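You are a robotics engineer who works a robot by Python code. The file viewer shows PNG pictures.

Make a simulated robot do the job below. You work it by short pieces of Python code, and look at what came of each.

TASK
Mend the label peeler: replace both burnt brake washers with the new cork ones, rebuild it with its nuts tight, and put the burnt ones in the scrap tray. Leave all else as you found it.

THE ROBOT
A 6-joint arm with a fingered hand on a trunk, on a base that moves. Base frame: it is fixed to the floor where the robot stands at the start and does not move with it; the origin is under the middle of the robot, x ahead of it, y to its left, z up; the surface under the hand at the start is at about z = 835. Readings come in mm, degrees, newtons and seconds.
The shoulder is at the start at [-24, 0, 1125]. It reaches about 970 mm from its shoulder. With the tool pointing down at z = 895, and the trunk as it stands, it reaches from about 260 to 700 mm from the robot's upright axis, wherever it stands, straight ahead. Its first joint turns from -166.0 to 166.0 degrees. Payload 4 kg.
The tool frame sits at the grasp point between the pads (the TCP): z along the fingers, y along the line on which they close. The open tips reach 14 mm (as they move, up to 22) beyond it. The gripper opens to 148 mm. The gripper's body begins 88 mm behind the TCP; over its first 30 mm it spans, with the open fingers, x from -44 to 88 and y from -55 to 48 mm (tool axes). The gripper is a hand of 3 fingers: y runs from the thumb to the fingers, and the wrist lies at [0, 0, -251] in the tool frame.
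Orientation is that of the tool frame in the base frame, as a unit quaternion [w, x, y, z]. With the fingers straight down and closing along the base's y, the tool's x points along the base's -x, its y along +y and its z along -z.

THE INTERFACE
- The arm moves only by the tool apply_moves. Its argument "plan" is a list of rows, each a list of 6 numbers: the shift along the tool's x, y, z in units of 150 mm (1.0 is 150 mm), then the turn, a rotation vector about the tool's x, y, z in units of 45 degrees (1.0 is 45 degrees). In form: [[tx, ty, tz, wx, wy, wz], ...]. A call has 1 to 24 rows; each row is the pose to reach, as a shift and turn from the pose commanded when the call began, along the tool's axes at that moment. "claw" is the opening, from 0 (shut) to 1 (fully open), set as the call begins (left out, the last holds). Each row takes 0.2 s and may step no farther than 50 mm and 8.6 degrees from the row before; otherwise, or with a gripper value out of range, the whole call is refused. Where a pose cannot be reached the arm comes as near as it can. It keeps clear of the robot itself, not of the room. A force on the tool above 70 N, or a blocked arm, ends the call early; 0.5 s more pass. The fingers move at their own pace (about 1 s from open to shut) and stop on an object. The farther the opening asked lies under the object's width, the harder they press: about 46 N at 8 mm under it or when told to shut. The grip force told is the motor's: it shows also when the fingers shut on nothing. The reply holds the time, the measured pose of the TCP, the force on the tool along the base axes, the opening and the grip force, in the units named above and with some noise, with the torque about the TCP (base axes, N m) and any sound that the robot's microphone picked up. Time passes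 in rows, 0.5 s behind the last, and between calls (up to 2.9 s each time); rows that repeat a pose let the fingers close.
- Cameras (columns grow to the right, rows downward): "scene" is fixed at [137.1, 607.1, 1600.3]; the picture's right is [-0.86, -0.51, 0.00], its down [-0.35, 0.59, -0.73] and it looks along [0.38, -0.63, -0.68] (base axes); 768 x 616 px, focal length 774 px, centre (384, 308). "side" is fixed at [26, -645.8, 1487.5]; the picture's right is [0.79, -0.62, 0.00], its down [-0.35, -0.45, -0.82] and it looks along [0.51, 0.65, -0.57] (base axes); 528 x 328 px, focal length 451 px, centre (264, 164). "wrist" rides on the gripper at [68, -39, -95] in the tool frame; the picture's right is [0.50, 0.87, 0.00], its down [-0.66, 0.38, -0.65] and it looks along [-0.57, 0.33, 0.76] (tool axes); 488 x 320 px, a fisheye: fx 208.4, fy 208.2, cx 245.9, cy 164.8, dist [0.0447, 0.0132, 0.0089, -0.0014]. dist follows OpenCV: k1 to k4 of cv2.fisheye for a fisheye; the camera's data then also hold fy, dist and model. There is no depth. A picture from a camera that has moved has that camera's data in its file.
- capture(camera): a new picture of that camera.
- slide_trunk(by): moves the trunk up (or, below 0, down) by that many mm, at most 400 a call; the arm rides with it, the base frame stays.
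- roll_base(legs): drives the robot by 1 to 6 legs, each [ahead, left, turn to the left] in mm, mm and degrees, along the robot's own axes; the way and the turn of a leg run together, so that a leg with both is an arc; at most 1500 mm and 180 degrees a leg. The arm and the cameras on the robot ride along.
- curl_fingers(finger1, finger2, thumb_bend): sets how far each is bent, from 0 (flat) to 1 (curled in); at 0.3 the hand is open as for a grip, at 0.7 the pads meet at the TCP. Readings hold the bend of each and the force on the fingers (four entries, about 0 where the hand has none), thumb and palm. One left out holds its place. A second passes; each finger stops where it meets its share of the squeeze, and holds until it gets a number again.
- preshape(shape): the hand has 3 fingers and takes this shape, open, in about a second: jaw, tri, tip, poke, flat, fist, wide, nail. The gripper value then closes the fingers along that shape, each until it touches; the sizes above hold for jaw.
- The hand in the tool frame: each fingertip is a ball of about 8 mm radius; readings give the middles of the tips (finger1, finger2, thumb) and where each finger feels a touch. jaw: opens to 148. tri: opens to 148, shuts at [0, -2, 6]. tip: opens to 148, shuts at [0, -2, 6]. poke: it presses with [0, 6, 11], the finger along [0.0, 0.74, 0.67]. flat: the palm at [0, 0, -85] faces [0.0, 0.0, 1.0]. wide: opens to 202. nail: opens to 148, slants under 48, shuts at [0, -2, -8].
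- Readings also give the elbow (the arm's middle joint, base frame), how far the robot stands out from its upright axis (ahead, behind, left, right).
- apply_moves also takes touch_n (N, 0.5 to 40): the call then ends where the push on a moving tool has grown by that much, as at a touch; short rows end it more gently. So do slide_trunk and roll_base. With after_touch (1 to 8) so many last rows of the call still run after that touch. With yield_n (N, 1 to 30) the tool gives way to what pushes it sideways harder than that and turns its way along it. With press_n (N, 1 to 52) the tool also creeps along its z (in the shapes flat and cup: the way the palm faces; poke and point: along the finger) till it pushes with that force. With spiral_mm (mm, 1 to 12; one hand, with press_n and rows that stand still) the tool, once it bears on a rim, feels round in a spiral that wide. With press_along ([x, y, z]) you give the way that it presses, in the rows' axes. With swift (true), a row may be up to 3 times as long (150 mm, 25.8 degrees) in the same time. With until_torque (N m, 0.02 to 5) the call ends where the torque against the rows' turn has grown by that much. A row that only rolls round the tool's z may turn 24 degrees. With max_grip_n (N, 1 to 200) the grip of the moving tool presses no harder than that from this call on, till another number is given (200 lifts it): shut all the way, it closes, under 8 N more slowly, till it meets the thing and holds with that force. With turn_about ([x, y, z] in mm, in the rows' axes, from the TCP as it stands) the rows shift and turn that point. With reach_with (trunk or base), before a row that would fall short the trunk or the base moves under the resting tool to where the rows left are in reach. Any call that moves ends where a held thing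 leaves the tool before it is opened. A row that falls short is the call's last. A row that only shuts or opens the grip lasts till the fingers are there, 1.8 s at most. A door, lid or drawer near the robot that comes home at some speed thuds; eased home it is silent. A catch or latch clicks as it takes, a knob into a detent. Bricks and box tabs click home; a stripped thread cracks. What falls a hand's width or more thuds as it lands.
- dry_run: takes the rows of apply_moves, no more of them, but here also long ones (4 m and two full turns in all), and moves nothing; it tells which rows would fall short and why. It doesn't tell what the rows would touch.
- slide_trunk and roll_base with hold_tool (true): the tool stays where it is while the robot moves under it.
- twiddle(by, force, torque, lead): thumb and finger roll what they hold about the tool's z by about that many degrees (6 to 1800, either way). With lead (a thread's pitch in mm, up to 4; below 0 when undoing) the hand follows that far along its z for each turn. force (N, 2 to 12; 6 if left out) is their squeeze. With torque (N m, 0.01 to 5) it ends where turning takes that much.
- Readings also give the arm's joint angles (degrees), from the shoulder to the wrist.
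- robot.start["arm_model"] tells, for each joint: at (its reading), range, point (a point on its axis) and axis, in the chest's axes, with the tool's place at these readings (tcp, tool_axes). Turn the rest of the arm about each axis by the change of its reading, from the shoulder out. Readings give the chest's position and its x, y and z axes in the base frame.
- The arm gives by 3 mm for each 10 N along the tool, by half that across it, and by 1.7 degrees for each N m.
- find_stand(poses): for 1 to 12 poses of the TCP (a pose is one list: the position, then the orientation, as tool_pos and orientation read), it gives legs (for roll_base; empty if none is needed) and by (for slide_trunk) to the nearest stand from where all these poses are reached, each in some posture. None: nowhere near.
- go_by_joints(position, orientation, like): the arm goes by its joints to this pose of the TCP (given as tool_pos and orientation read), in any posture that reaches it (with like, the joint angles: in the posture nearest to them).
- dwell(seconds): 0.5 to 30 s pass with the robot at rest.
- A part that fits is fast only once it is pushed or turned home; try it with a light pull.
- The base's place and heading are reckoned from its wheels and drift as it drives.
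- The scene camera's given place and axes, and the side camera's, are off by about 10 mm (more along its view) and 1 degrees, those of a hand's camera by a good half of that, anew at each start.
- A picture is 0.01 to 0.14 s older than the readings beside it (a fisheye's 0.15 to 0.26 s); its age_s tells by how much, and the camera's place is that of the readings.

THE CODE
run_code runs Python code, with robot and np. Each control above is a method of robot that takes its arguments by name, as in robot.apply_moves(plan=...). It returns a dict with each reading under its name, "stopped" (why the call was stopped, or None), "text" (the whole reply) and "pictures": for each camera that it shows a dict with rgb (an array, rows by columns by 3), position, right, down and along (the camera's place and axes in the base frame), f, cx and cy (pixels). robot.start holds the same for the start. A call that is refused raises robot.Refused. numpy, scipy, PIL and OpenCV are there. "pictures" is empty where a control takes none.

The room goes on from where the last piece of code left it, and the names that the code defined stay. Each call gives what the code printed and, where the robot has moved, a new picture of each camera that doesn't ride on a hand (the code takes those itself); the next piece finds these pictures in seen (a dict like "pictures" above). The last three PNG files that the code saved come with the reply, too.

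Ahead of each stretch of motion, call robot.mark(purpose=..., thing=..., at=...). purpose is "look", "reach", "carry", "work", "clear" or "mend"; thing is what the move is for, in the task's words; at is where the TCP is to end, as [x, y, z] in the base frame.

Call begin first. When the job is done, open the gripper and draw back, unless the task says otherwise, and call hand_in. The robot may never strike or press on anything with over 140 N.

Request:
begin()

```text
The code runs in /workdir/runs/start0.
clock: 0.0
tool_pos: [443.5, -218.5, 1148.7]
orientation: [0.0, -0.001, 1.0, 0.0]
contact_force: [-0.3, 0.3, 0.5]
torque: [0.01, -0.03, 0.01]
finger_gap: 148.0
finger_force: 0.0
shape: jaw
bend: [0.3, 0.3, 0.3]
finger forces: [0.1, 0.0, 0.1, 0.1, 0.0, 0.0]
fingertips: [[71.3, 41.8, 5.8], [-71.6, 40.6, 6.1], [0.2, -81.4, 5.9]]
joint angles: [26.9, 14.9, 0.0, 84.4, 3.6, 73.9, -117.7]
elbow: [140.7, -60.5, 1458.0]
trunk travel left (down, up): [-275.0, 42.0]
robot x, y, heading: [3.9, -1.7, -0.2]
stands out: [527.0, 278.0, 356.0, 308.0]
chest position: [-55.6, 0.3, 1129.6]
chest axes: [[0.9912, 0.0, -0.1322], [0.0, 1.0, 0.0], [0.1322, 0.0, 0.9912]]
at 0 s; pictures: scene, side
```

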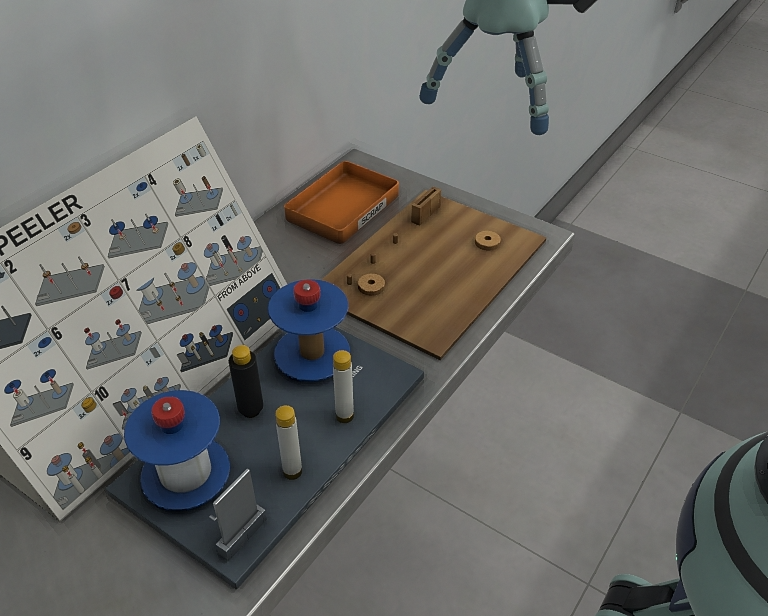

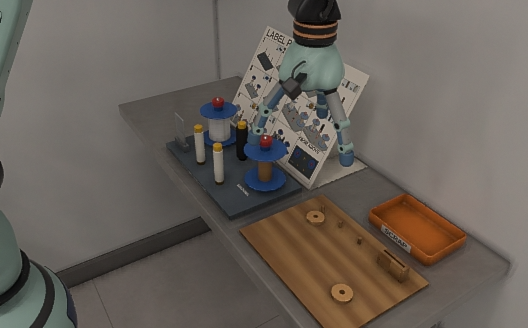

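```python
from PIL import Image
import cv2, json
print(robot.start.keys())
print(robot.start['arm_model'])
for k,p in robot.start['pictures'].items():
    print(k,{a:b for a,b in p.items() if a!='rgb'})
def up(rgb,box,s,name):
    im=Image.fromarray(rgb).crop(box); im=im.resize((int(im.width*s),int(im.height*s)),Image.LANCZOS); im.save(name)
sc=robot.start['pictures']['scene']['rgb']
up(sc,(0,110,300,530),3.5,'a.png')
up(sc,(90,260,440,600),4,'b.png')
w=robot.capture(camera='wrist')
print(w['text'])
Image.fromarray(w['pictures']['wrist']['rgb']).resize((1464,960),Image.LANCZOS).save('c.png')
```

```text
dict_keys(['stopped', 'text', 'clock', 'tool_pos', 'orientation', 'contact_force', 'torque', 'finger_gap', 'finger_force', 'shape', 'bend', 'finger forces', 'fingertips', 'joint angles', 'elbow', 'trunk travel left (down, up)', 'robot x, y, heading', 'stands out', 'chest position', 'chest axes', 'pictures', 'arm_model'])
{'at': [26.92, 14.93, 0.0, 84.4, 3.57, 73.91, -117.72], 'range': [[-164.0, 164.0], [-84.0, 118.0], [0.0, 0.0], [2.0, 147.0], [-164.0, 164.0], [-115.0, 115.0], [-172.0, 172.0]], 'point': [[30.0, 0.0, -167.5], [30.0, 0.0, 0.0], [55.8, -13.1, 108.5], [148.8, -60.3, 352.0], [251.6, -112.5, 371.5], [458.4, -217.5, 333.4], [467.6, -217.5, 264.0]], 'axis': [[0.0, 0.0, -1.0], [0.4528, 0.8916, 0.0], [0.0, 0.0, 0.0], [0.4528, 0.8916, 0.0], [0.8798, -0.4468, -0.1622], [0.4609, 0.8853, 0.0614], [0.1323, -0.0001, -0.9912]], 'slides': [False, False, False, False, False, False, False], 'tcp': [491.5, -217.6, 84.9], 'tool_axes': [[-0.9912, -0.0001, -0.1323], [-0.0001, 1.0, -0.0001], [0.1323, -0.0001, -0.9912]]}
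scene {'position': array([ 137.1,  607.1, 1600.3]), 'right': array([-0.8578, -0.514 ,  0.    ]), 'down': array([-0.3511,  0.586 , -0.7303]), 'along': array([ 0.3753, -0.6264, -0.6832]), 'f': 774.5, 'cx': 384.0, 'cy': 308.0, 'age_s': 0.104}
wrist {'position': array([ 376.8, -258.3, 1243.6]), 'right': array([-0.5005,  0.8658, -0.0012]), 'down': array([0.6554, 0.3797, 0.6528]), 'along': array([ 0.5657,  0.3259, -0.7574]), 'f': 208.4, 'cx': 245.9, 'cy': 164.8, 'fy': 208.2, 'dist': array([ 0.0447,  0.0132,  0.0089, -0.0014]), 'model': 'fisheye', 'age_s': 0.23}
side {'position': array([  26. , -645.8, 1487.5]), 'right': array([ 0.7879, -0.6158,  0.    ]), 'down': array([-0.35  , -0.4477, -0.8229]), 'along': array([ 0.5068,  0.6483, -0.5682]), 'f': 450.6, 'cx': 264.0, 'cy': 164.0, 'age_s': 0.083}
taken
at 0 s; pictures: a.png, b.png, c.png
```

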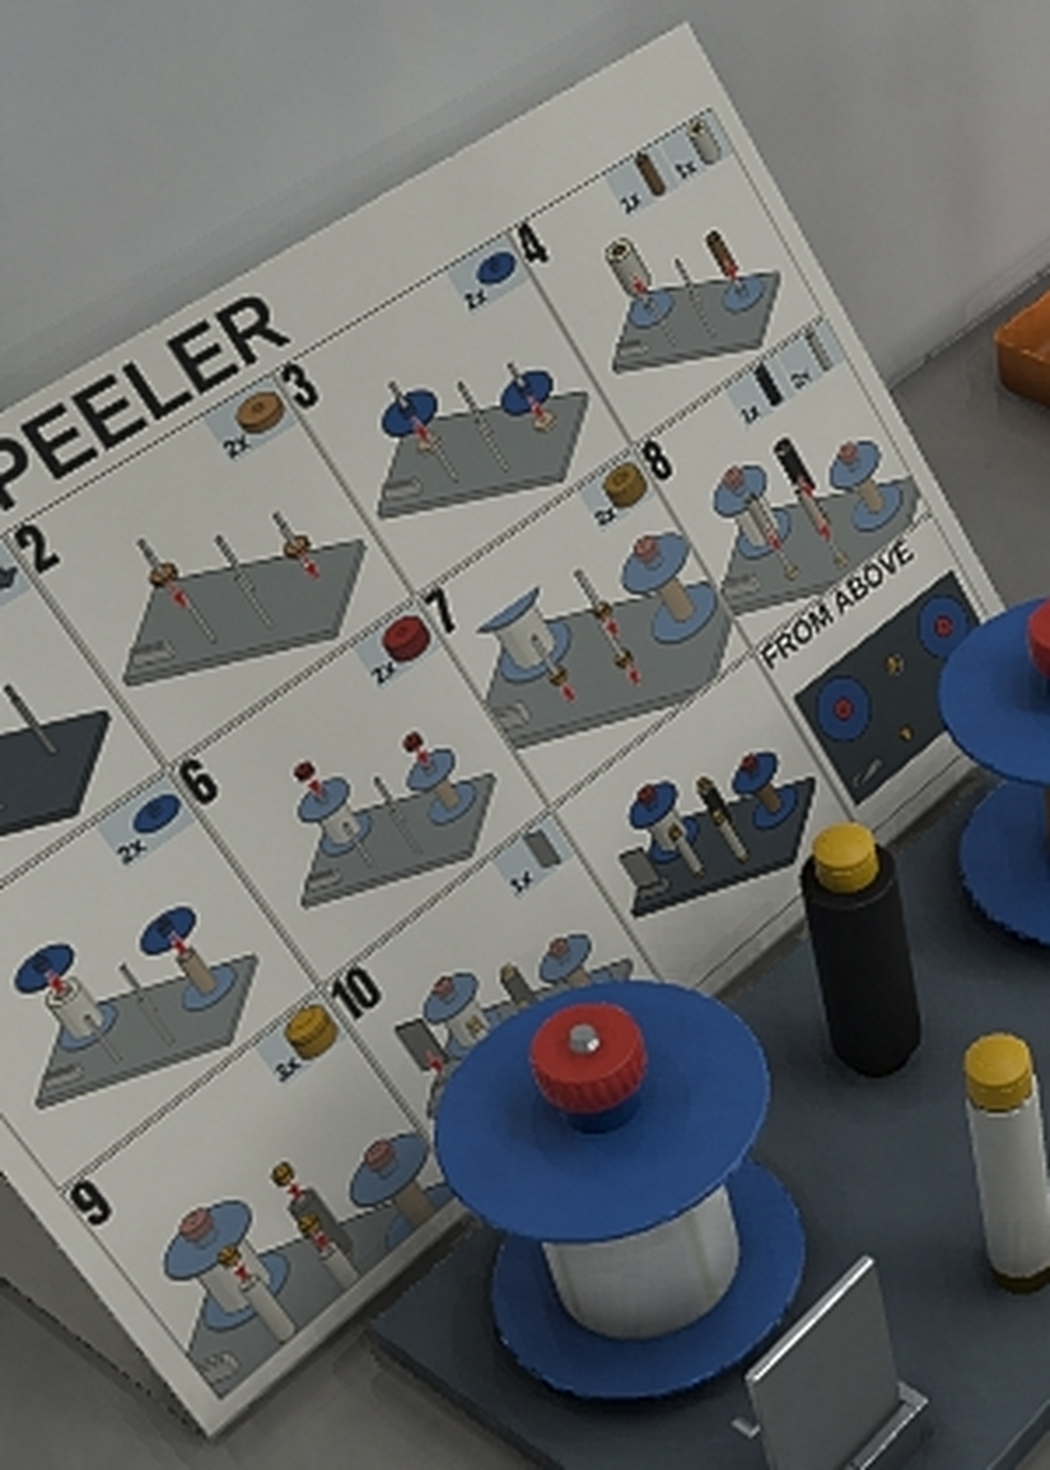

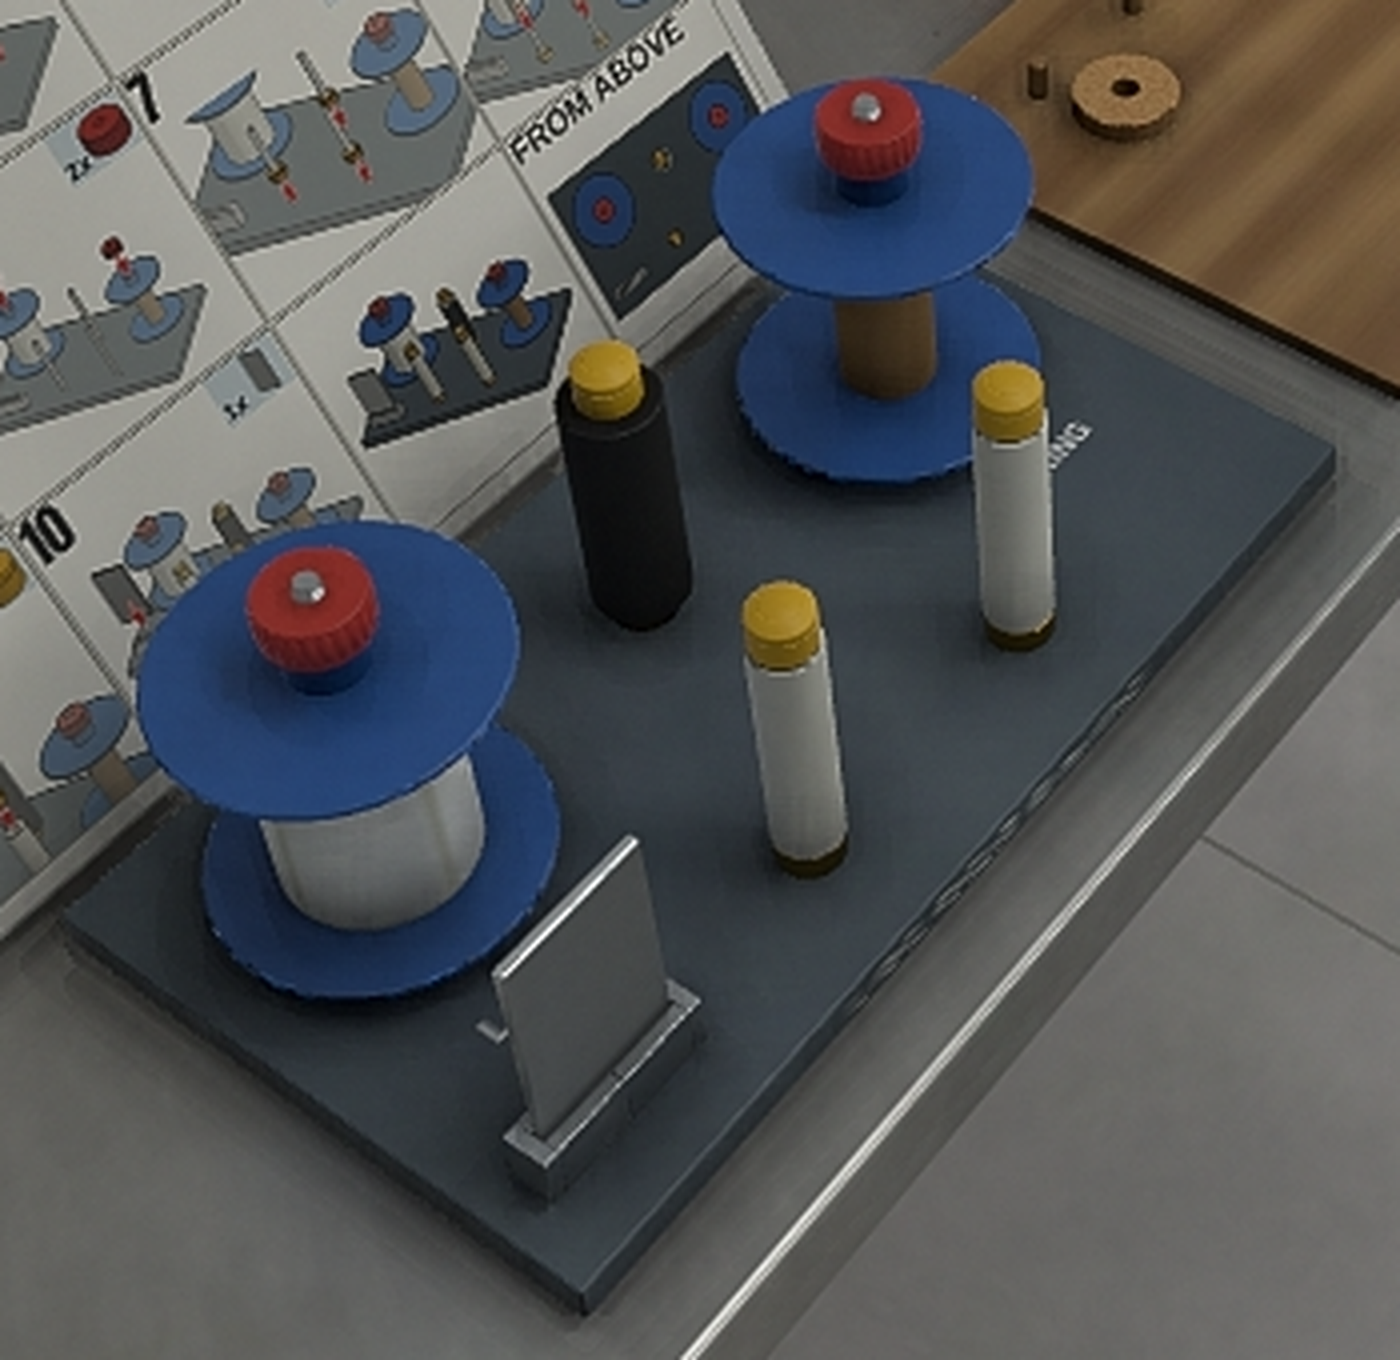

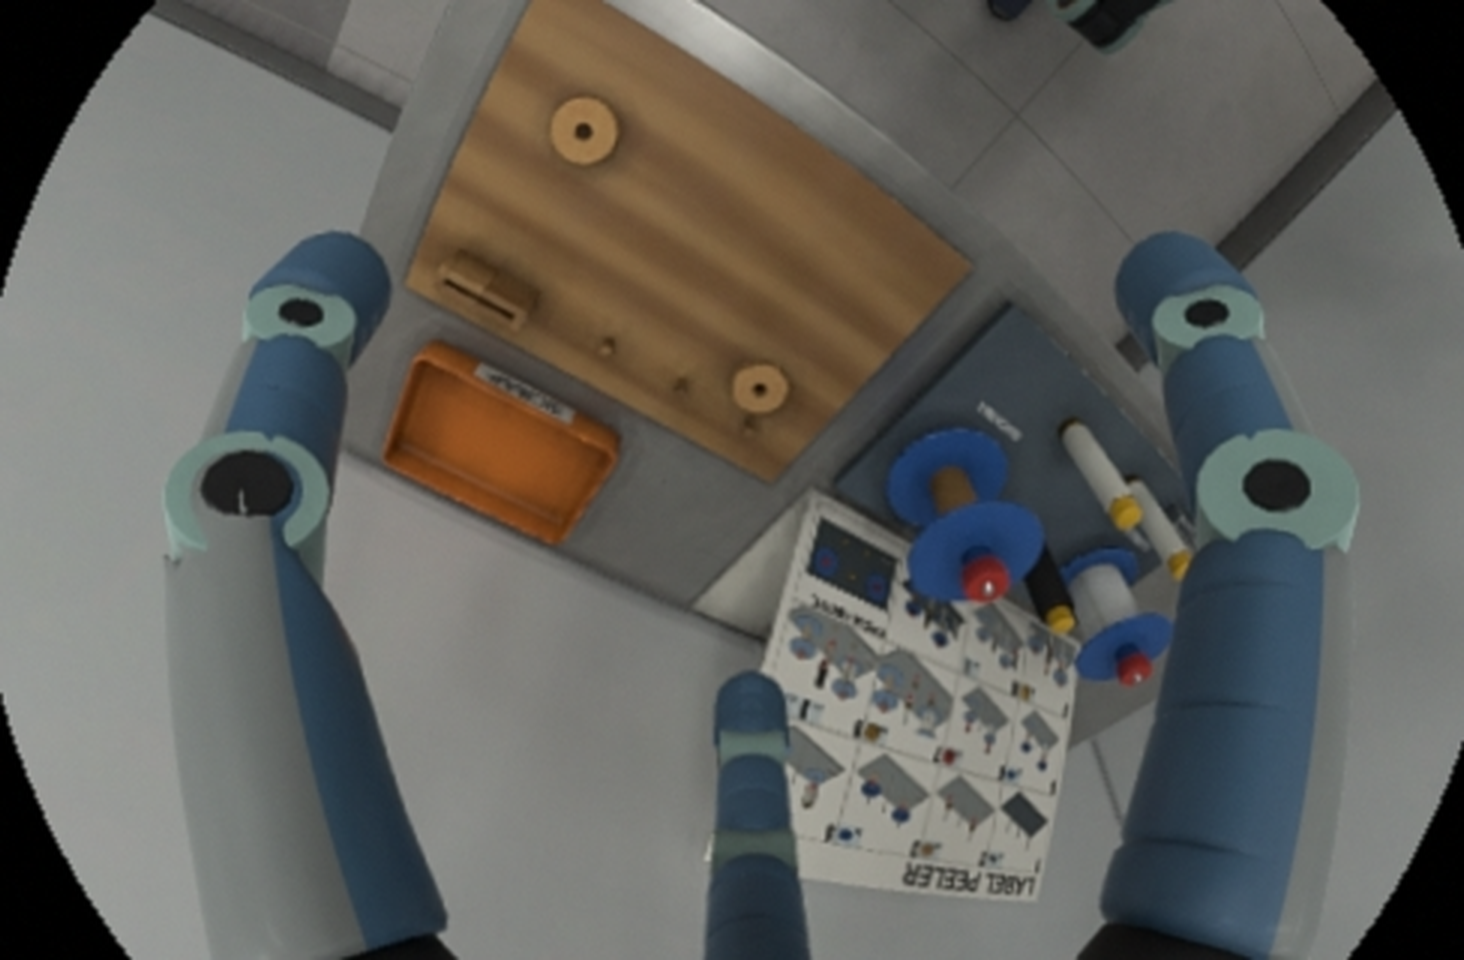

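```python
def avg(cam,n=8):
    ps=[robot.capture(camera=cam)['pictures'][cam] for _ in range(n)]
    p=dict(ps[-1]); p['rgb']=np.mean([q['rgb'].astype(float) for q in ps],0).round().astype(np.uint8); return p
S0=avg('scene',12); D0=avg('side',12); W0=avg('wrist',12)
for n,p in (('S0',S0),('D0',D0),('W0',W0)): Image.fromarray(p['rgb']).save(n+'_raw.png')
# chart rectification
src=np.float32([[196,117],[60,520],[-60,245.0],[307,328]])
def rect(rgb,src,dst,size,name):
    H=cv2.getPerspectiveTransform(np.float32(src),np.float32(dst))
    o=cv2.warpPerspective(rgb,H,size,flags=cv2.INTER_CUBIC); 
    o=np.clip((o.astype(float)-20)*1.5,0,255).astype(np.uint8)
    Image.fromarray(o).save(name)
rect(S0['rgb'],[[202.5,141],[5,259],[19,449],[265,256]],[[1600,100],[400,100],[0,900],[1600,900]],(1700,1400),'a.png')
up(D0['rgb'],(150,20,400,230),6,'b.png')
up(S0['rgb'],(270,140,590,370),5,'c.png')
```

```text
at 0 s; pictures: a.png, b.png, c.png
```

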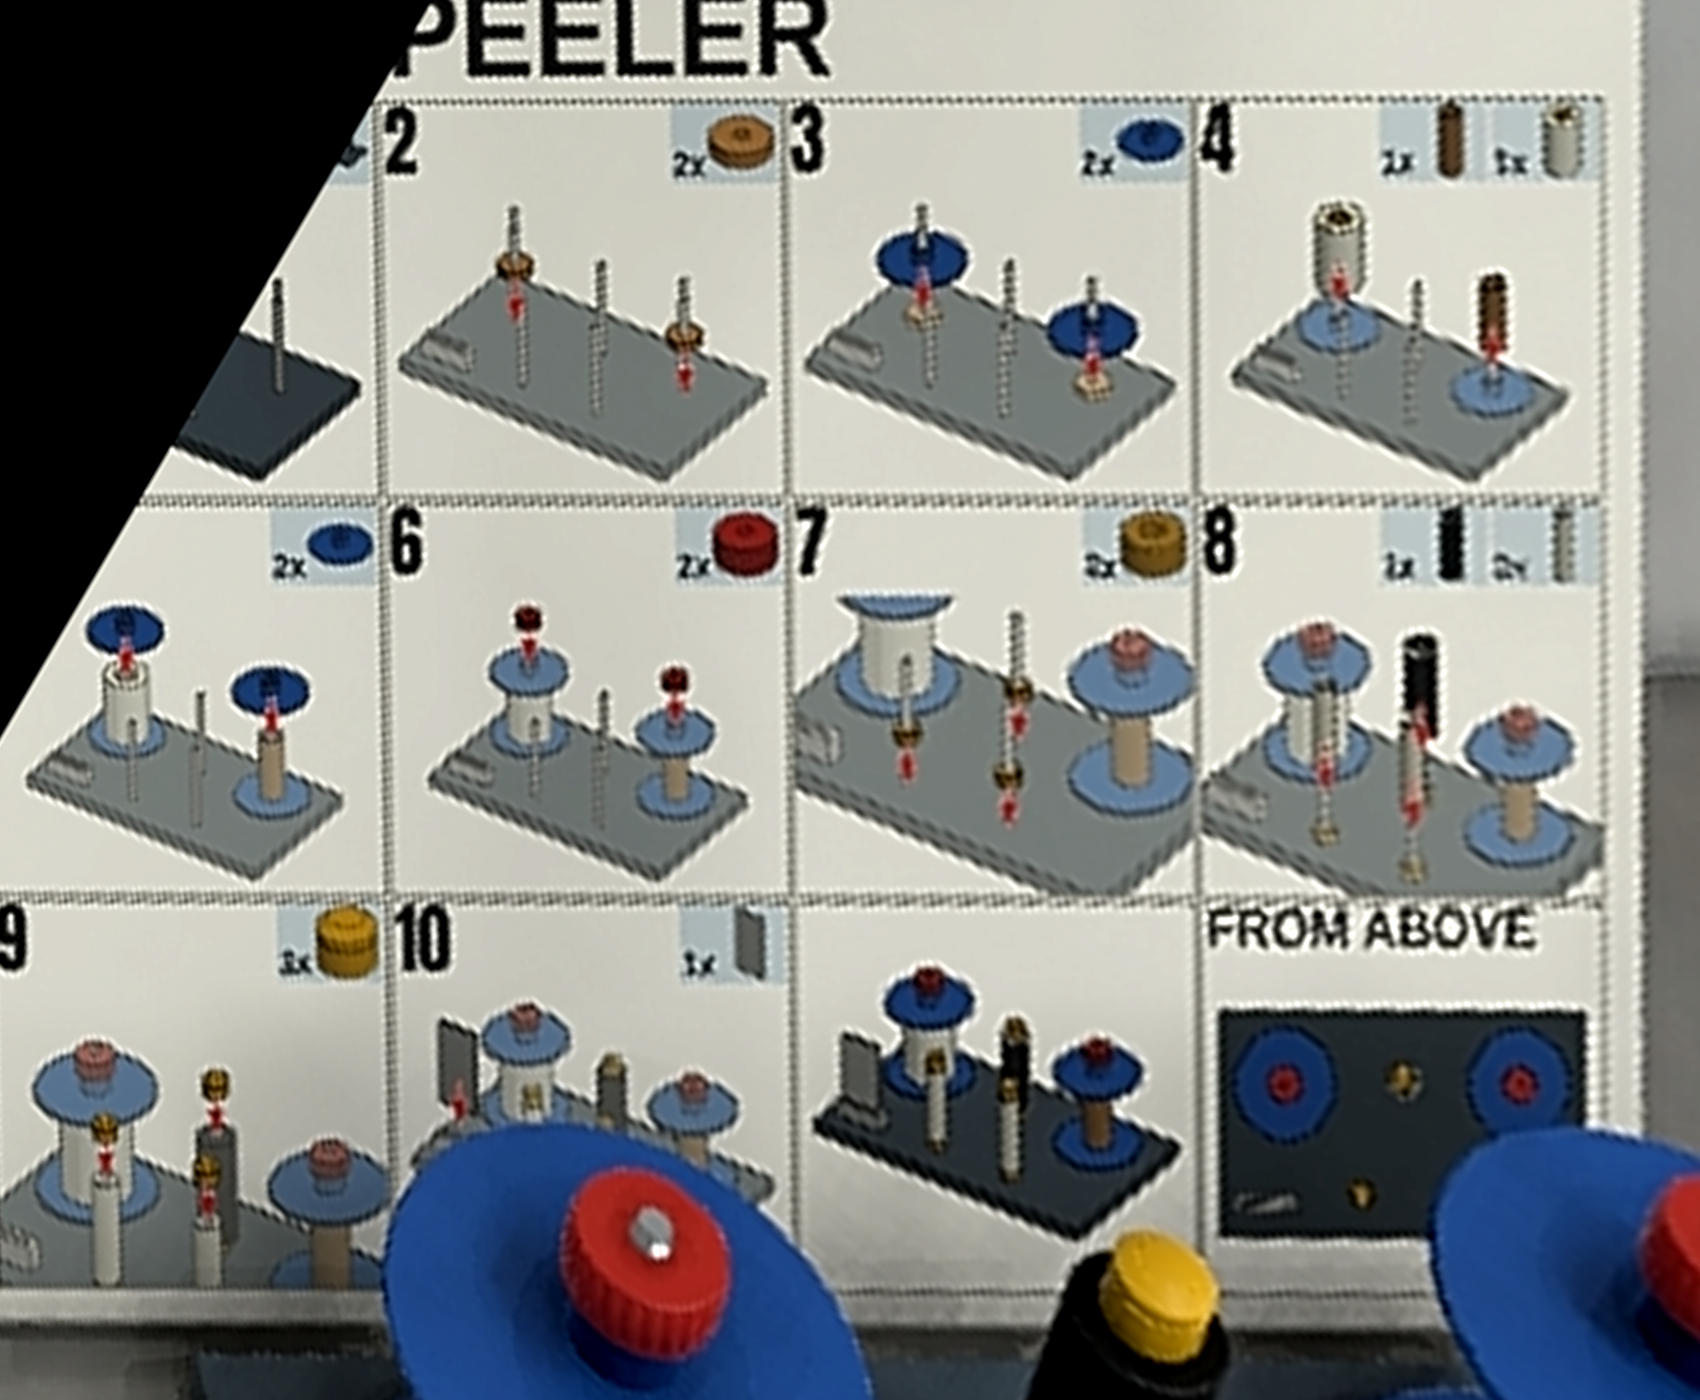

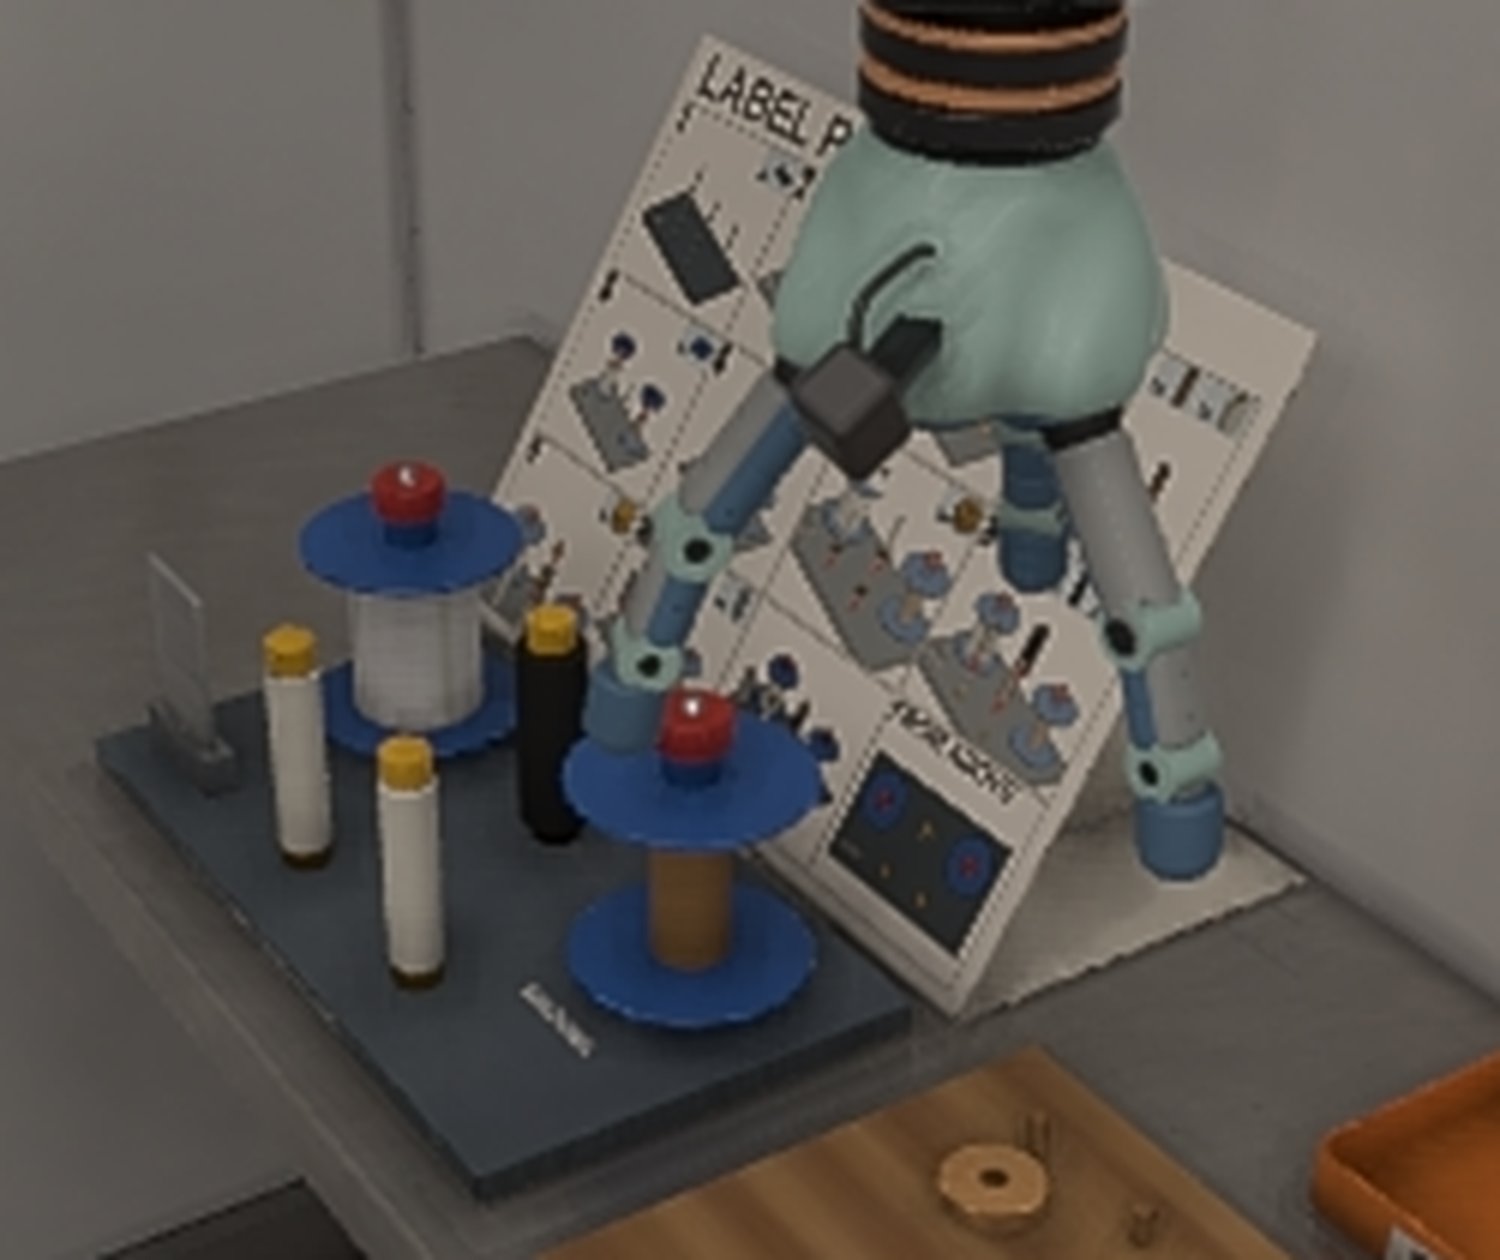

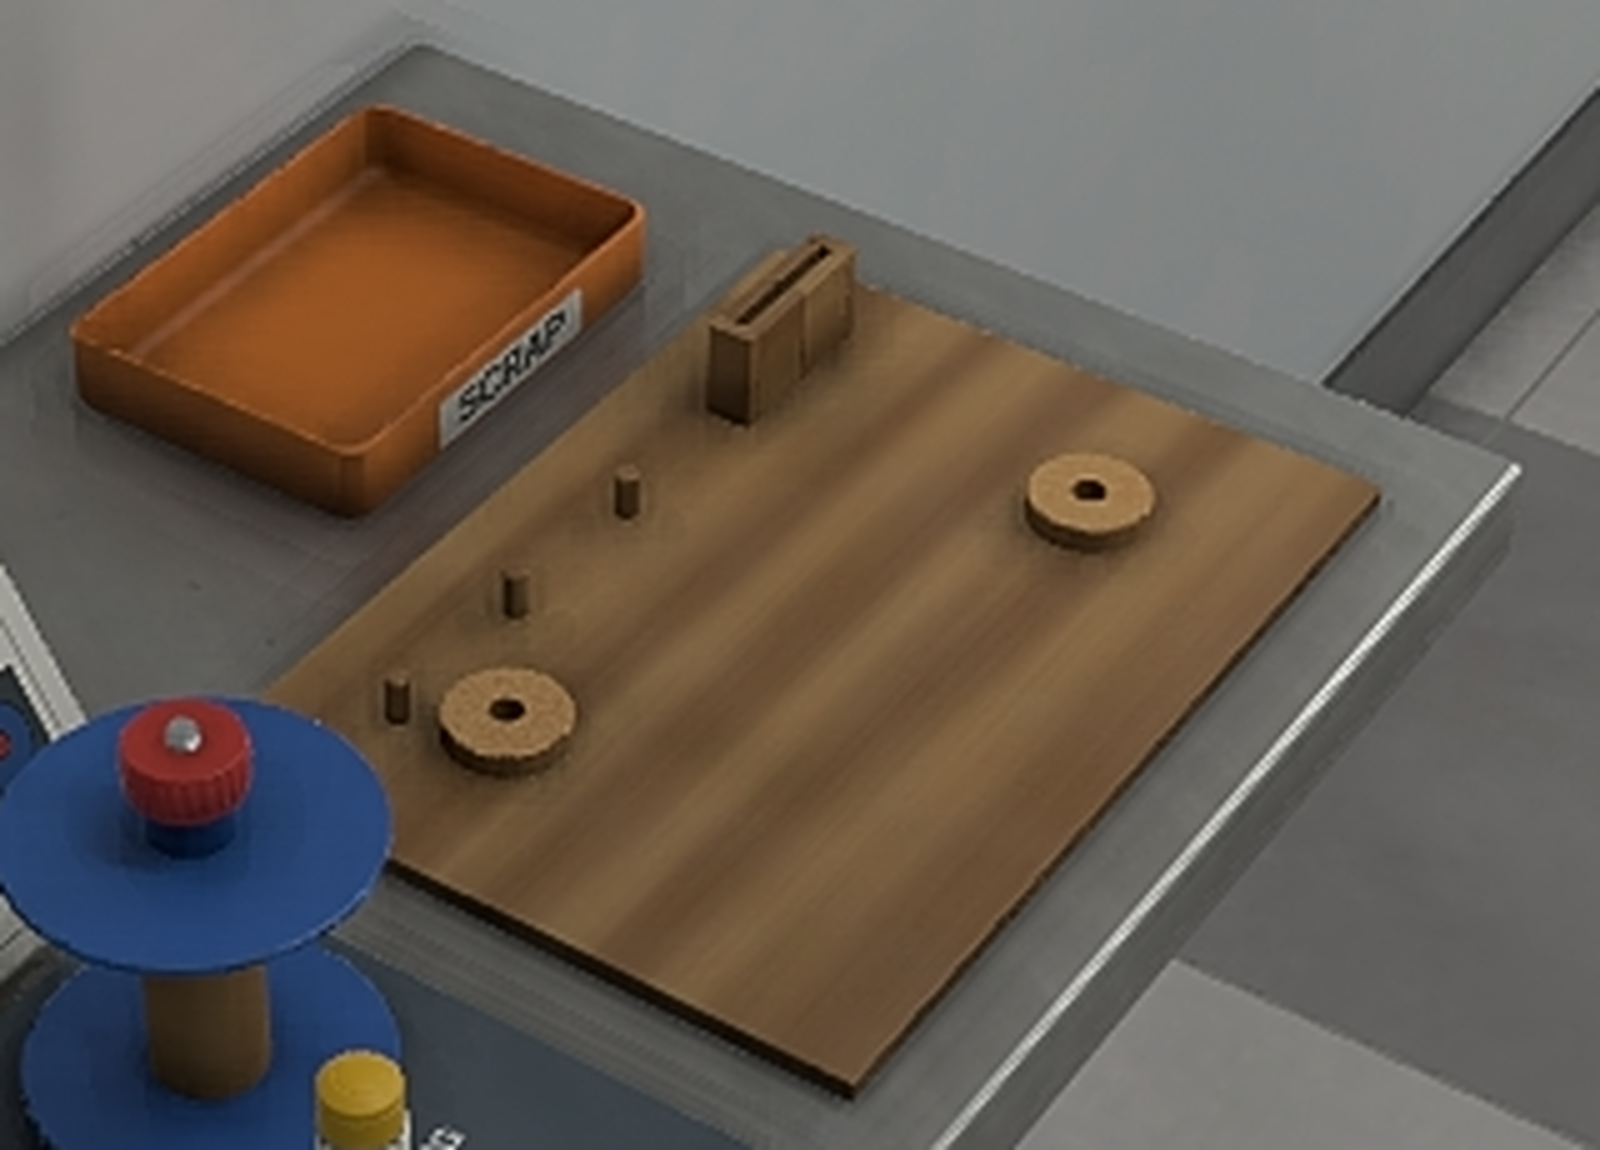

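```python
up(D0['rgb'],(230,180,480,328),6,'a.png')
up(W0['rgb'],(120,0,330,200),7,'b.png')
up(W0['rgb'],(260,90,420,250),9,'c.png')
```

```text
at 0 s; pictures: a.png, b.png, c.png
```

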